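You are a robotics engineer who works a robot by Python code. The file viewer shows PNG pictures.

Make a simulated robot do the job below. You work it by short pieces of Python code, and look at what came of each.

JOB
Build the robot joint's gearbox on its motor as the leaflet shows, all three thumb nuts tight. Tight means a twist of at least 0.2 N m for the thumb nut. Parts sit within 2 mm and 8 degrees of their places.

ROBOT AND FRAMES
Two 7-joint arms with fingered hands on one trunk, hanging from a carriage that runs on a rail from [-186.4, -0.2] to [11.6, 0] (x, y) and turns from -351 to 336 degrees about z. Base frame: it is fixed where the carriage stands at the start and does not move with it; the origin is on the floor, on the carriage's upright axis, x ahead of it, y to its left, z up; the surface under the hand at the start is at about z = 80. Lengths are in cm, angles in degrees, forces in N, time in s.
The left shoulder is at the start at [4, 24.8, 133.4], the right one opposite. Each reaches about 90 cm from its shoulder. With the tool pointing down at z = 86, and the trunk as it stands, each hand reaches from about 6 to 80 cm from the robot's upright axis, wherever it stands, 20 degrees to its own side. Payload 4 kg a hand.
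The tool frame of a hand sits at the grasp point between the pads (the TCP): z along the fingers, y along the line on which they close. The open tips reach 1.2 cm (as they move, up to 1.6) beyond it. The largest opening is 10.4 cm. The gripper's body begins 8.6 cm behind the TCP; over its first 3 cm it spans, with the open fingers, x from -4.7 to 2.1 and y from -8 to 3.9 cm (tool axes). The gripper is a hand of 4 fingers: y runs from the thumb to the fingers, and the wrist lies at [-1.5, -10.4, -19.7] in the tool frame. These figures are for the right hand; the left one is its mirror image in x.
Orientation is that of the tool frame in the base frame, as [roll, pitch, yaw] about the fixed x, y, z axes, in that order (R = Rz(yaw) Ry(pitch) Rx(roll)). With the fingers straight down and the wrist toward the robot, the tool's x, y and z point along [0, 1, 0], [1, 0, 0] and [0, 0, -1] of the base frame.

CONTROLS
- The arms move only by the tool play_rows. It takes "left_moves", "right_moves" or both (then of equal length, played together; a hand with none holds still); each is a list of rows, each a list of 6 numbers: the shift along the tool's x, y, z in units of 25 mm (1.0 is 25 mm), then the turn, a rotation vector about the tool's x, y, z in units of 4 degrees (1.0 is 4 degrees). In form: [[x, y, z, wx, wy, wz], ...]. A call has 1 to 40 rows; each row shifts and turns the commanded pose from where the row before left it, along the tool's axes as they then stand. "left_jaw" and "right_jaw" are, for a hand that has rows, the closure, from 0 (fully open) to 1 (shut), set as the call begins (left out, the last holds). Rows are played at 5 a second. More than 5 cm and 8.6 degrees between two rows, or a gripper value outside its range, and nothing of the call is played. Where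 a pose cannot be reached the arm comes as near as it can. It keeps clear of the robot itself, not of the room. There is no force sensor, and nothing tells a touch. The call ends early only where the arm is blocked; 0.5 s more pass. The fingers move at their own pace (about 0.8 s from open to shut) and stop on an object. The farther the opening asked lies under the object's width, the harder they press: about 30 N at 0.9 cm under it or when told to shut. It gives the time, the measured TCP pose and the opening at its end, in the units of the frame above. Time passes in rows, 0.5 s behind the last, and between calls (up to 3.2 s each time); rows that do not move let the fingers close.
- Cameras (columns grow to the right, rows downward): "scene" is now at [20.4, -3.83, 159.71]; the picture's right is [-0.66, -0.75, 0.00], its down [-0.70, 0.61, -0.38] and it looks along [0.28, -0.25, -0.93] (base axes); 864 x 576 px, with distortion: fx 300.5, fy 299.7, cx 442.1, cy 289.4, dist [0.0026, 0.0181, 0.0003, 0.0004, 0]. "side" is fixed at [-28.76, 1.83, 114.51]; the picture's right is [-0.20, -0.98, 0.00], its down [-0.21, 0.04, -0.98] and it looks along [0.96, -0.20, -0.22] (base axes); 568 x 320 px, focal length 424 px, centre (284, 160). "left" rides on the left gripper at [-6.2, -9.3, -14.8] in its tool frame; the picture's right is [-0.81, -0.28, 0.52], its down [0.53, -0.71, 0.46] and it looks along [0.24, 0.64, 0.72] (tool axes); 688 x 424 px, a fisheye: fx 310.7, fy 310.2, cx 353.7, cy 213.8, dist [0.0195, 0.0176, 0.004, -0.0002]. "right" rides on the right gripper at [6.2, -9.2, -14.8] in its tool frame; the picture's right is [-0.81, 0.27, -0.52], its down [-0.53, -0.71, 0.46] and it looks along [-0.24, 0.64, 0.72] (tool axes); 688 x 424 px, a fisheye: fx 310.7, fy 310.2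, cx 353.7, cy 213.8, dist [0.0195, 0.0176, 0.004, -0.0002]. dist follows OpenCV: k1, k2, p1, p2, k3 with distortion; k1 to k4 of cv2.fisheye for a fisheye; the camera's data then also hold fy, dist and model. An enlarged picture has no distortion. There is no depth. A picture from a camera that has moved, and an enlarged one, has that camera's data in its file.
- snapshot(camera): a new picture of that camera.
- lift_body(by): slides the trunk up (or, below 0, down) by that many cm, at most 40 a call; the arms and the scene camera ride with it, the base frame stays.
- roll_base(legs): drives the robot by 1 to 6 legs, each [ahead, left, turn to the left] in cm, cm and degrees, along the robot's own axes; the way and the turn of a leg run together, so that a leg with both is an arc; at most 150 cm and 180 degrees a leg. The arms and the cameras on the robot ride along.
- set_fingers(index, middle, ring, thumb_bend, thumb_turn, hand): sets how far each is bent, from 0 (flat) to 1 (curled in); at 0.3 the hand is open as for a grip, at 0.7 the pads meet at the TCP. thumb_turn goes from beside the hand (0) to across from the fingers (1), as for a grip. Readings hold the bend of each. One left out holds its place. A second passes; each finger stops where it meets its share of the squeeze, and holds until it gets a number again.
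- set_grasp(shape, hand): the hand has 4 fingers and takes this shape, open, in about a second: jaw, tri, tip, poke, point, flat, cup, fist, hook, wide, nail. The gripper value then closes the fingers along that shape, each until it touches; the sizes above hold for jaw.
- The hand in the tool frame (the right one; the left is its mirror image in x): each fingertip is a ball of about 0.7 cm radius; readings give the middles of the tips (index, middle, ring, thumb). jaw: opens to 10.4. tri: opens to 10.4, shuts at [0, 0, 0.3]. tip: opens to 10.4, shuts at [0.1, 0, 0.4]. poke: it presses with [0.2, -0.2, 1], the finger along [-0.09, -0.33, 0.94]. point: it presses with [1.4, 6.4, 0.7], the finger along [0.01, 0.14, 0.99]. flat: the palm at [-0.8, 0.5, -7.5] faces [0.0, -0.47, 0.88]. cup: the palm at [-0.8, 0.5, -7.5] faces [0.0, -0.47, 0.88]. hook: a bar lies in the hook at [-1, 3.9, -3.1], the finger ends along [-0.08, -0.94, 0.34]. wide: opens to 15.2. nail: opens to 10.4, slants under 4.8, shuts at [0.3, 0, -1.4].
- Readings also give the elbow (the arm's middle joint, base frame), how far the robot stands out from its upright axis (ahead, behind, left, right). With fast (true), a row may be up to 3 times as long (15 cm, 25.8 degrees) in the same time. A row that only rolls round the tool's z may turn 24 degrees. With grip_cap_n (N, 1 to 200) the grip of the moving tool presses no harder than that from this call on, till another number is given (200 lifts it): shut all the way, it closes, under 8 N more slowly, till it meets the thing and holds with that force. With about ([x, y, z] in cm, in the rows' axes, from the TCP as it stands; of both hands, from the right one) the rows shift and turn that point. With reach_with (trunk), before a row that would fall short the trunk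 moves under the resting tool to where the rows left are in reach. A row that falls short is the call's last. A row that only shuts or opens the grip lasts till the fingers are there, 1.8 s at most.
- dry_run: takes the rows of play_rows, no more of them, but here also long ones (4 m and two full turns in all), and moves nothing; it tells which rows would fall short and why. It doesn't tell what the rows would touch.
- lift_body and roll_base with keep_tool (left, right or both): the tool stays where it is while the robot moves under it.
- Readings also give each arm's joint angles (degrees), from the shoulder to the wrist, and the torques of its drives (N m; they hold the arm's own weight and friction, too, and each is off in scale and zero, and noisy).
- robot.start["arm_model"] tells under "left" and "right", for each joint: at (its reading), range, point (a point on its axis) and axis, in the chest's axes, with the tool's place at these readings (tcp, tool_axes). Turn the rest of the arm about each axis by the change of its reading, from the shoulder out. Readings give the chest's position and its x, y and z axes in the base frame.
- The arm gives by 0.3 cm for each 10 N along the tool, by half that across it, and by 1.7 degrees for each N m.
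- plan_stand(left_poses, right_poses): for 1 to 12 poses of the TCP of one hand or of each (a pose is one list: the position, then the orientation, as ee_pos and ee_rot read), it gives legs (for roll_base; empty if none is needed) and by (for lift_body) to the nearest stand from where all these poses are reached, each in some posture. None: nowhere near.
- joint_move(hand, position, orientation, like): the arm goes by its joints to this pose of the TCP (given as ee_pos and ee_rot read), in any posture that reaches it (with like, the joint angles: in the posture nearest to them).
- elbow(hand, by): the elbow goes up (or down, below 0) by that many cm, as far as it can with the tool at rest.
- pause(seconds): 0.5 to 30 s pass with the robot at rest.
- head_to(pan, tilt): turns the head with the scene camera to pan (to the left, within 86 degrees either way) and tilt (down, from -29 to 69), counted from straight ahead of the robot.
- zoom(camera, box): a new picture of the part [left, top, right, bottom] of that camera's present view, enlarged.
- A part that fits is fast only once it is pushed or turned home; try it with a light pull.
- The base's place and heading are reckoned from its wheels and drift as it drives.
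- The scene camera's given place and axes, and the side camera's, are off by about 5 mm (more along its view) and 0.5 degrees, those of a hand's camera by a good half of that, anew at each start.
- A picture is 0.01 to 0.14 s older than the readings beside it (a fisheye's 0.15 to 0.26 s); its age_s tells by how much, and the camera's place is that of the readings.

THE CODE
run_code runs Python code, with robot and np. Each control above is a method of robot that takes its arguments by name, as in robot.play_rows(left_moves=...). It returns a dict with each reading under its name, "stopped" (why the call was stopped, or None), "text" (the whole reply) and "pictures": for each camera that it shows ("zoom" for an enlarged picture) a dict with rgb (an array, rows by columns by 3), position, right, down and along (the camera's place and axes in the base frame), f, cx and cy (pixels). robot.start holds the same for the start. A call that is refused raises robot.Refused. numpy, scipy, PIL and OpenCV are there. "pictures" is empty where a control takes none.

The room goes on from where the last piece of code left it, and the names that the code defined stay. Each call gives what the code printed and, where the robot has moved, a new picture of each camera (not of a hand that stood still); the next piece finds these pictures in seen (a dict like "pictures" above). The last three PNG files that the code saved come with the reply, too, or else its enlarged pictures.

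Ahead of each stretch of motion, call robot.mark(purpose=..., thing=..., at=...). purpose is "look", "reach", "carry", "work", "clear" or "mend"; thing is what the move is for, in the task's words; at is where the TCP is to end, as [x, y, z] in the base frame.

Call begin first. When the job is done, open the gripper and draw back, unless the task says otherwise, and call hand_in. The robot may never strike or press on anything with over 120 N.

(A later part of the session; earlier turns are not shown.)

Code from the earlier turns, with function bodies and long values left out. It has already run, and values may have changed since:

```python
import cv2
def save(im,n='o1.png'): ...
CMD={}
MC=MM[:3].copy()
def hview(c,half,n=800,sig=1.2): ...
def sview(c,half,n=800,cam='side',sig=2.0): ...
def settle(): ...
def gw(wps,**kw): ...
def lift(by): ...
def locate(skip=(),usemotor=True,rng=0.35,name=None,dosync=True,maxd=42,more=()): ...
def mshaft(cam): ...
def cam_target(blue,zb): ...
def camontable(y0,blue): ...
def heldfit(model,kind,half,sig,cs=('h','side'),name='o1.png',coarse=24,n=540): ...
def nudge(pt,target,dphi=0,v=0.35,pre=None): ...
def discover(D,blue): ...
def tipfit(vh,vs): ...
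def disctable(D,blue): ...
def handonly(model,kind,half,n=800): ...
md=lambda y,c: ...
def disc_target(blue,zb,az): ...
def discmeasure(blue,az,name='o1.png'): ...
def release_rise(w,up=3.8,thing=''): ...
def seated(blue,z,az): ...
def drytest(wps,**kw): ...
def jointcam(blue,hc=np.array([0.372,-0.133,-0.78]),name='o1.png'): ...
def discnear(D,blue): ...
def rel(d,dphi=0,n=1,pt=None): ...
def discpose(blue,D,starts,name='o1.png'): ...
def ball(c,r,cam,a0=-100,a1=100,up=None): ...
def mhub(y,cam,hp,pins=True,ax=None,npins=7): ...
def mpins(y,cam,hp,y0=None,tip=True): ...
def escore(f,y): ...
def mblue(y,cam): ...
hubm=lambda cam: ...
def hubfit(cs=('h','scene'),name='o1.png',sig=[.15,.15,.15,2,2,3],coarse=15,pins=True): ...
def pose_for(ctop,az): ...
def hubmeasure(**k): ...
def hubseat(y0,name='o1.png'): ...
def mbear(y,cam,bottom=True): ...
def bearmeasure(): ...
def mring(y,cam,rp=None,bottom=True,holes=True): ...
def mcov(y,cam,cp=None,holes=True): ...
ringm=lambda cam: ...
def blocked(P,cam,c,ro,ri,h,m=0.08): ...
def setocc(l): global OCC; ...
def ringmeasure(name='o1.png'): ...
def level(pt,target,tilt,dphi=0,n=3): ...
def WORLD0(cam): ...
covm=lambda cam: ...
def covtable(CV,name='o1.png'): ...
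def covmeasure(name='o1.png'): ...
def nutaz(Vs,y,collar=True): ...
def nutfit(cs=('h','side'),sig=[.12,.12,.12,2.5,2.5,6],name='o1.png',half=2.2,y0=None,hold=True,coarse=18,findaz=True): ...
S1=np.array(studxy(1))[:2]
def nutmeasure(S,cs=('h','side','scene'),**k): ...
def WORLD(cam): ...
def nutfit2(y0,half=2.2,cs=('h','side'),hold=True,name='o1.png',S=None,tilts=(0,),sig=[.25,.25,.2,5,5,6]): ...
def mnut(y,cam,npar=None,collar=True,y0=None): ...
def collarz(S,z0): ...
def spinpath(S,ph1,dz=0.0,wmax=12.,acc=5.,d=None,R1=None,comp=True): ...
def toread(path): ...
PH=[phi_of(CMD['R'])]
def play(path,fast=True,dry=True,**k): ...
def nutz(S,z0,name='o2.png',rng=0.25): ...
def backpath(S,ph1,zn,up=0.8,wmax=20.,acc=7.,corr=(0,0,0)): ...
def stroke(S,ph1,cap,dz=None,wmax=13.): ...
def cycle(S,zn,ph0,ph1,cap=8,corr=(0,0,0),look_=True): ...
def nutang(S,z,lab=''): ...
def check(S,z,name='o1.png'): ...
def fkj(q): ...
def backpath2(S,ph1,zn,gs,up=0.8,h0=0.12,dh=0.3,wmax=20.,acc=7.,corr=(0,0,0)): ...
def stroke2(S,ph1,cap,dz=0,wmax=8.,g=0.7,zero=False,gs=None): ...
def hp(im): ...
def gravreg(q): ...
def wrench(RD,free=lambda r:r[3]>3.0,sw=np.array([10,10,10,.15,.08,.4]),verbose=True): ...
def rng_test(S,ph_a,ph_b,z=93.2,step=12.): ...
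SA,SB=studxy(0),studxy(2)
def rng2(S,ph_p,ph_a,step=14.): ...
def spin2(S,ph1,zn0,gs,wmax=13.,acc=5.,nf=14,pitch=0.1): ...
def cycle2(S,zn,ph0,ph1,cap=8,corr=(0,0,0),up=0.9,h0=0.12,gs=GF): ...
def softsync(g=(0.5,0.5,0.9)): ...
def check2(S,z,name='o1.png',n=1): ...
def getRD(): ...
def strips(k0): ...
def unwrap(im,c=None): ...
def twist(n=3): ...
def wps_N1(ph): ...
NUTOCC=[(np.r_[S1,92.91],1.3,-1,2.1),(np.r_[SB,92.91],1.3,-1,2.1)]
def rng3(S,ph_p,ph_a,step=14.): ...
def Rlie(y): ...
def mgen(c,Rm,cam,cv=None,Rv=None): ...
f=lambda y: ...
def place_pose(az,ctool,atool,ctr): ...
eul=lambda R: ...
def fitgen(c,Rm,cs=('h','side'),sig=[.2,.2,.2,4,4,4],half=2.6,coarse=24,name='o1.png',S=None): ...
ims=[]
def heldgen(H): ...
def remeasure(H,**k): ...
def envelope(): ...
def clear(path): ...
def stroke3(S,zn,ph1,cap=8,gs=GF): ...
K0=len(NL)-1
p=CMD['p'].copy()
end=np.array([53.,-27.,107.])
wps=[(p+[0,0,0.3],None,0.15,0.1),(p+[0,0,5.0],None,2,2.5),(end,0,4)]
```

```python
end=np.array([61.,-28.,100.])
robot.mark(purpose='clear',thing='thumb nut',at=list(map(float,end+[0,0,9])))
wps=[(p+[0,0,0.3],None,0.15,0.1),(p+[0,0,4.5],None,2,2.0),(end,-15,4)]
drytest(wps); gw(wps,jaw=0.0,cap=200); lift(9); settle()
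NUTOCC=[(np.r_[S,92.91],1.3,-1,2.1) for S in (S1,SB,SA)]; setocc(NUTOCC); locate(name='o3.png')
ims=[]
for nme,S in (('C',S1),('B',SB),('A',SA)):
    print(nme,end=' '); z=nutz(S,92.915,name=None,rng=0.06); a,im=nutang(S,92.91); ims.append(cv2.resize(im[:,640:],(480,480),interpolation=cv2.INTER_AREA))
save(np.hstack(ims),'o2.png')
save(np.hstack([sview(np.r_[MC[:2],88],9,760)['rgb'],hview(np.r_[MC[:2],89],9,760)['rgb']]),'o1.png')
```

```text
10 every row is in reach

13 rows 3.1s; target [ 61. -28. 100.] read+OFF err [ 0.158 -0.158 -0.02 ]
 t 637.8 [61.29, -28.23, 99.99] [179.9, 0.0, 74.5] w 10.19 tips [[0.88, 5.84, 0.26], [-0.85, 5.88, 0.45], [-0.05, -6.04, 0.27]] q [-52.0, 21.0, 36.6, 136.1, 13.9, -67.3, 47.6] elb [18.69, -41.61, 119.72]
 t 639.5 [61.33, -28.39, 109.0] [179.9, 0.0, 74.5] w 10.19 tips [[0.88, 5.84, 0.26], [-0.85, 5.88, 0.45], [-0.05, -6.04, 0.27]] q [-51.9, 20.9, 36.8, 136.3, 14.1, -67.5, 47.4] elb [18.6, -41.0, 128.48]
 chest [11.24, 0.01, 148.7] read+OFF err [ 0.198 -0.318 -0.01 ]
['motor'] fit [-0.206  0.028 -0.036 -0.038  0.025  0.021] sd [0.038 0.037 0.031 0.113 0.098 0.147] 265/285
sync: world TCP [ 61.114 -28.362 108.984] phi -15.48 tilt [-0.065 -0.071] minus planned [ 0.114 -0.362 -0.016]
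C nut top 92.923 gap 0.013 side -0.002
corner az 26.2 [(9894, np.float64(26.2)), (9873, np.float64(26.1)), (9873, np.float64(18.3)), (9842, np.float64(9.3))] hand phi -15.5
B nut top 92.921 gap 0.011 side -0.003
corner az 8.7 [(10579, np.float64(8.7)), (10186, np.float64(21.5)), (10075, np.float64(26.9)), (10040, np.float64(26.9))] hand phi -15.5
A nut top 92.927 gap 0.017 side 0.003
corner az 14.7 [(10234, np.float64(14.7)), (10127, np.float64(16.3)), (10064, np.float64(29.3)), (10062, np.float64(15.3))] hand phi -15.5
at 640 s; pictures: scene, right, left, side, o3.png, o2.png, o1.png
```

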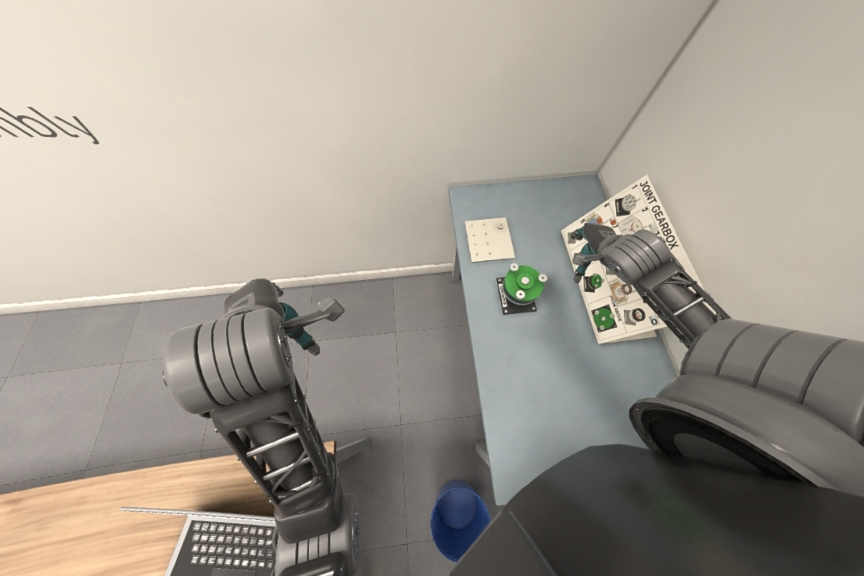

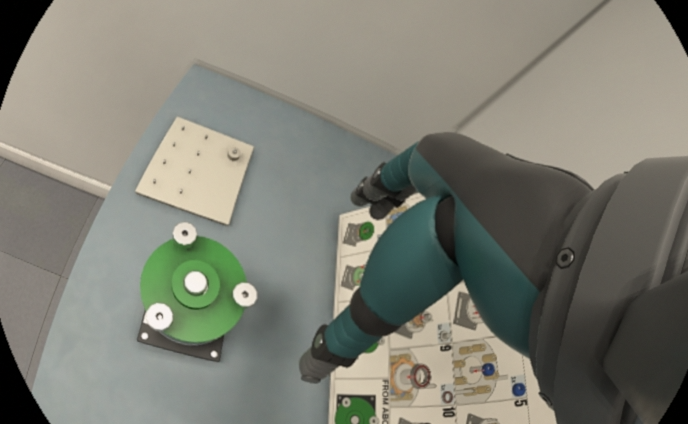

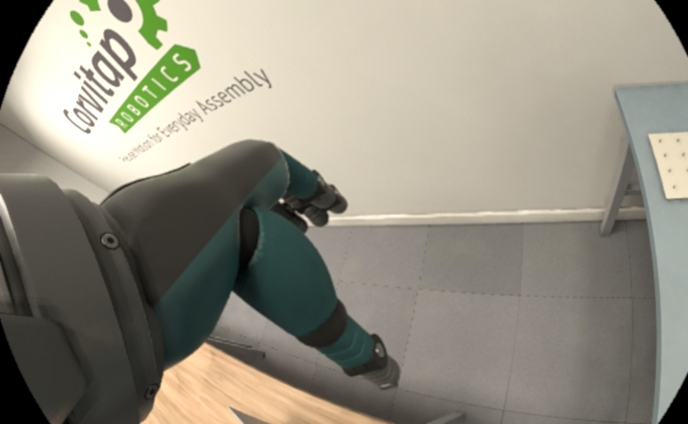

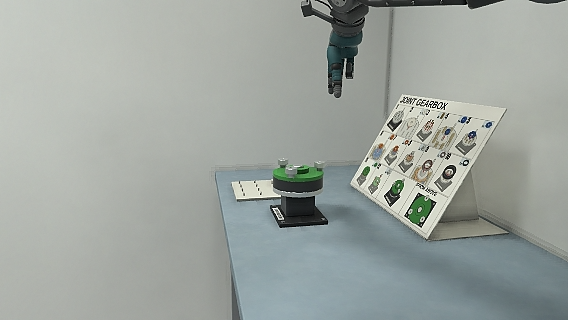

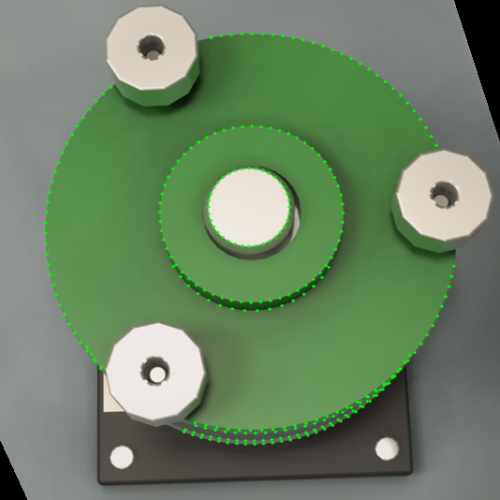

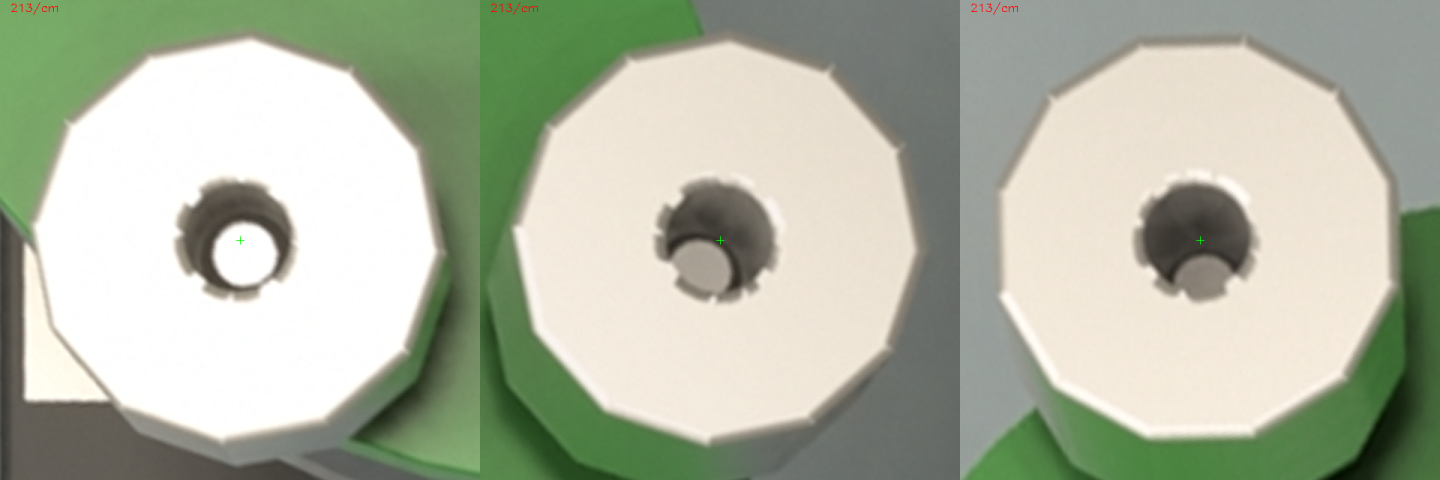

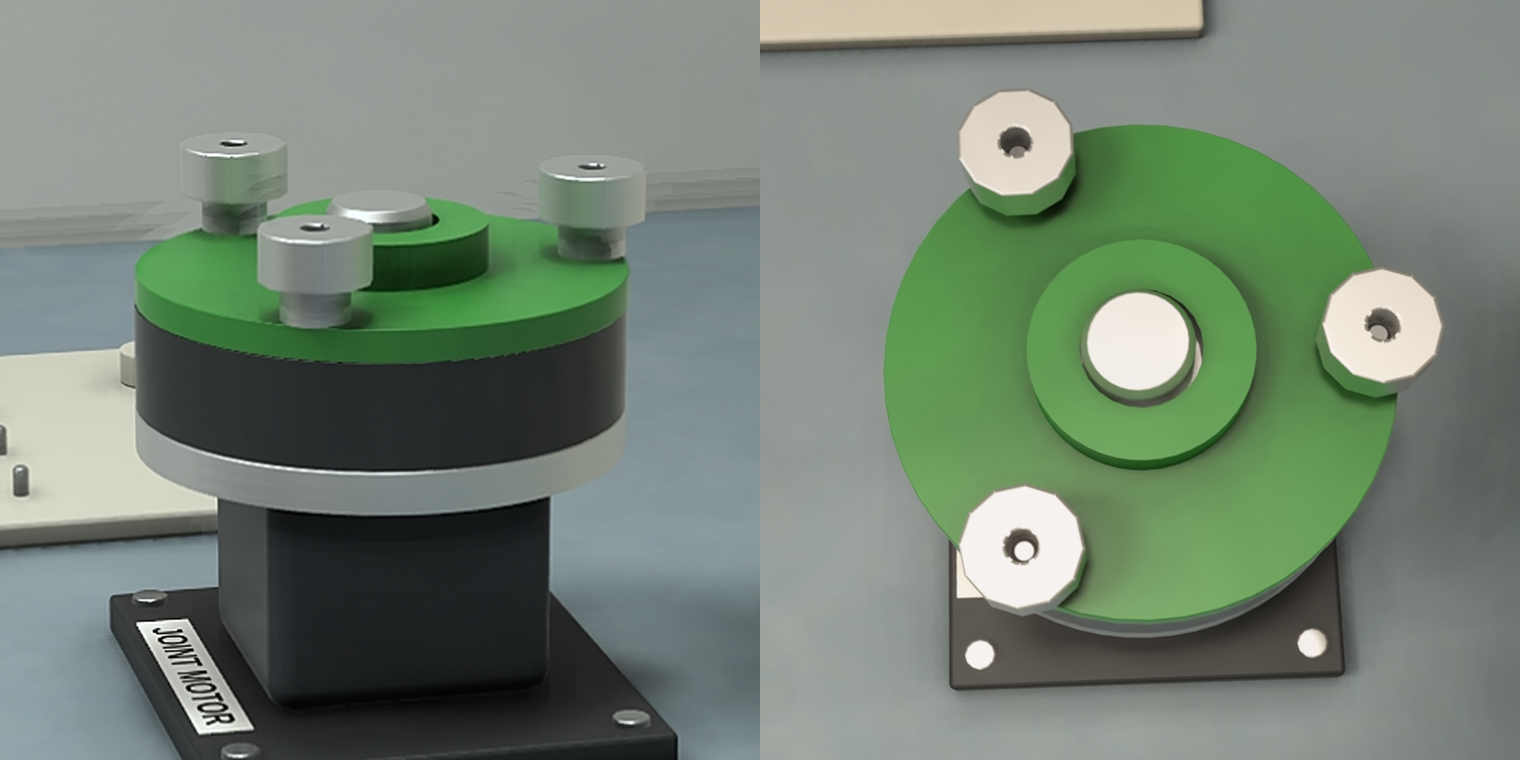

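Request:
hand_in()

```text
Handed in.
```

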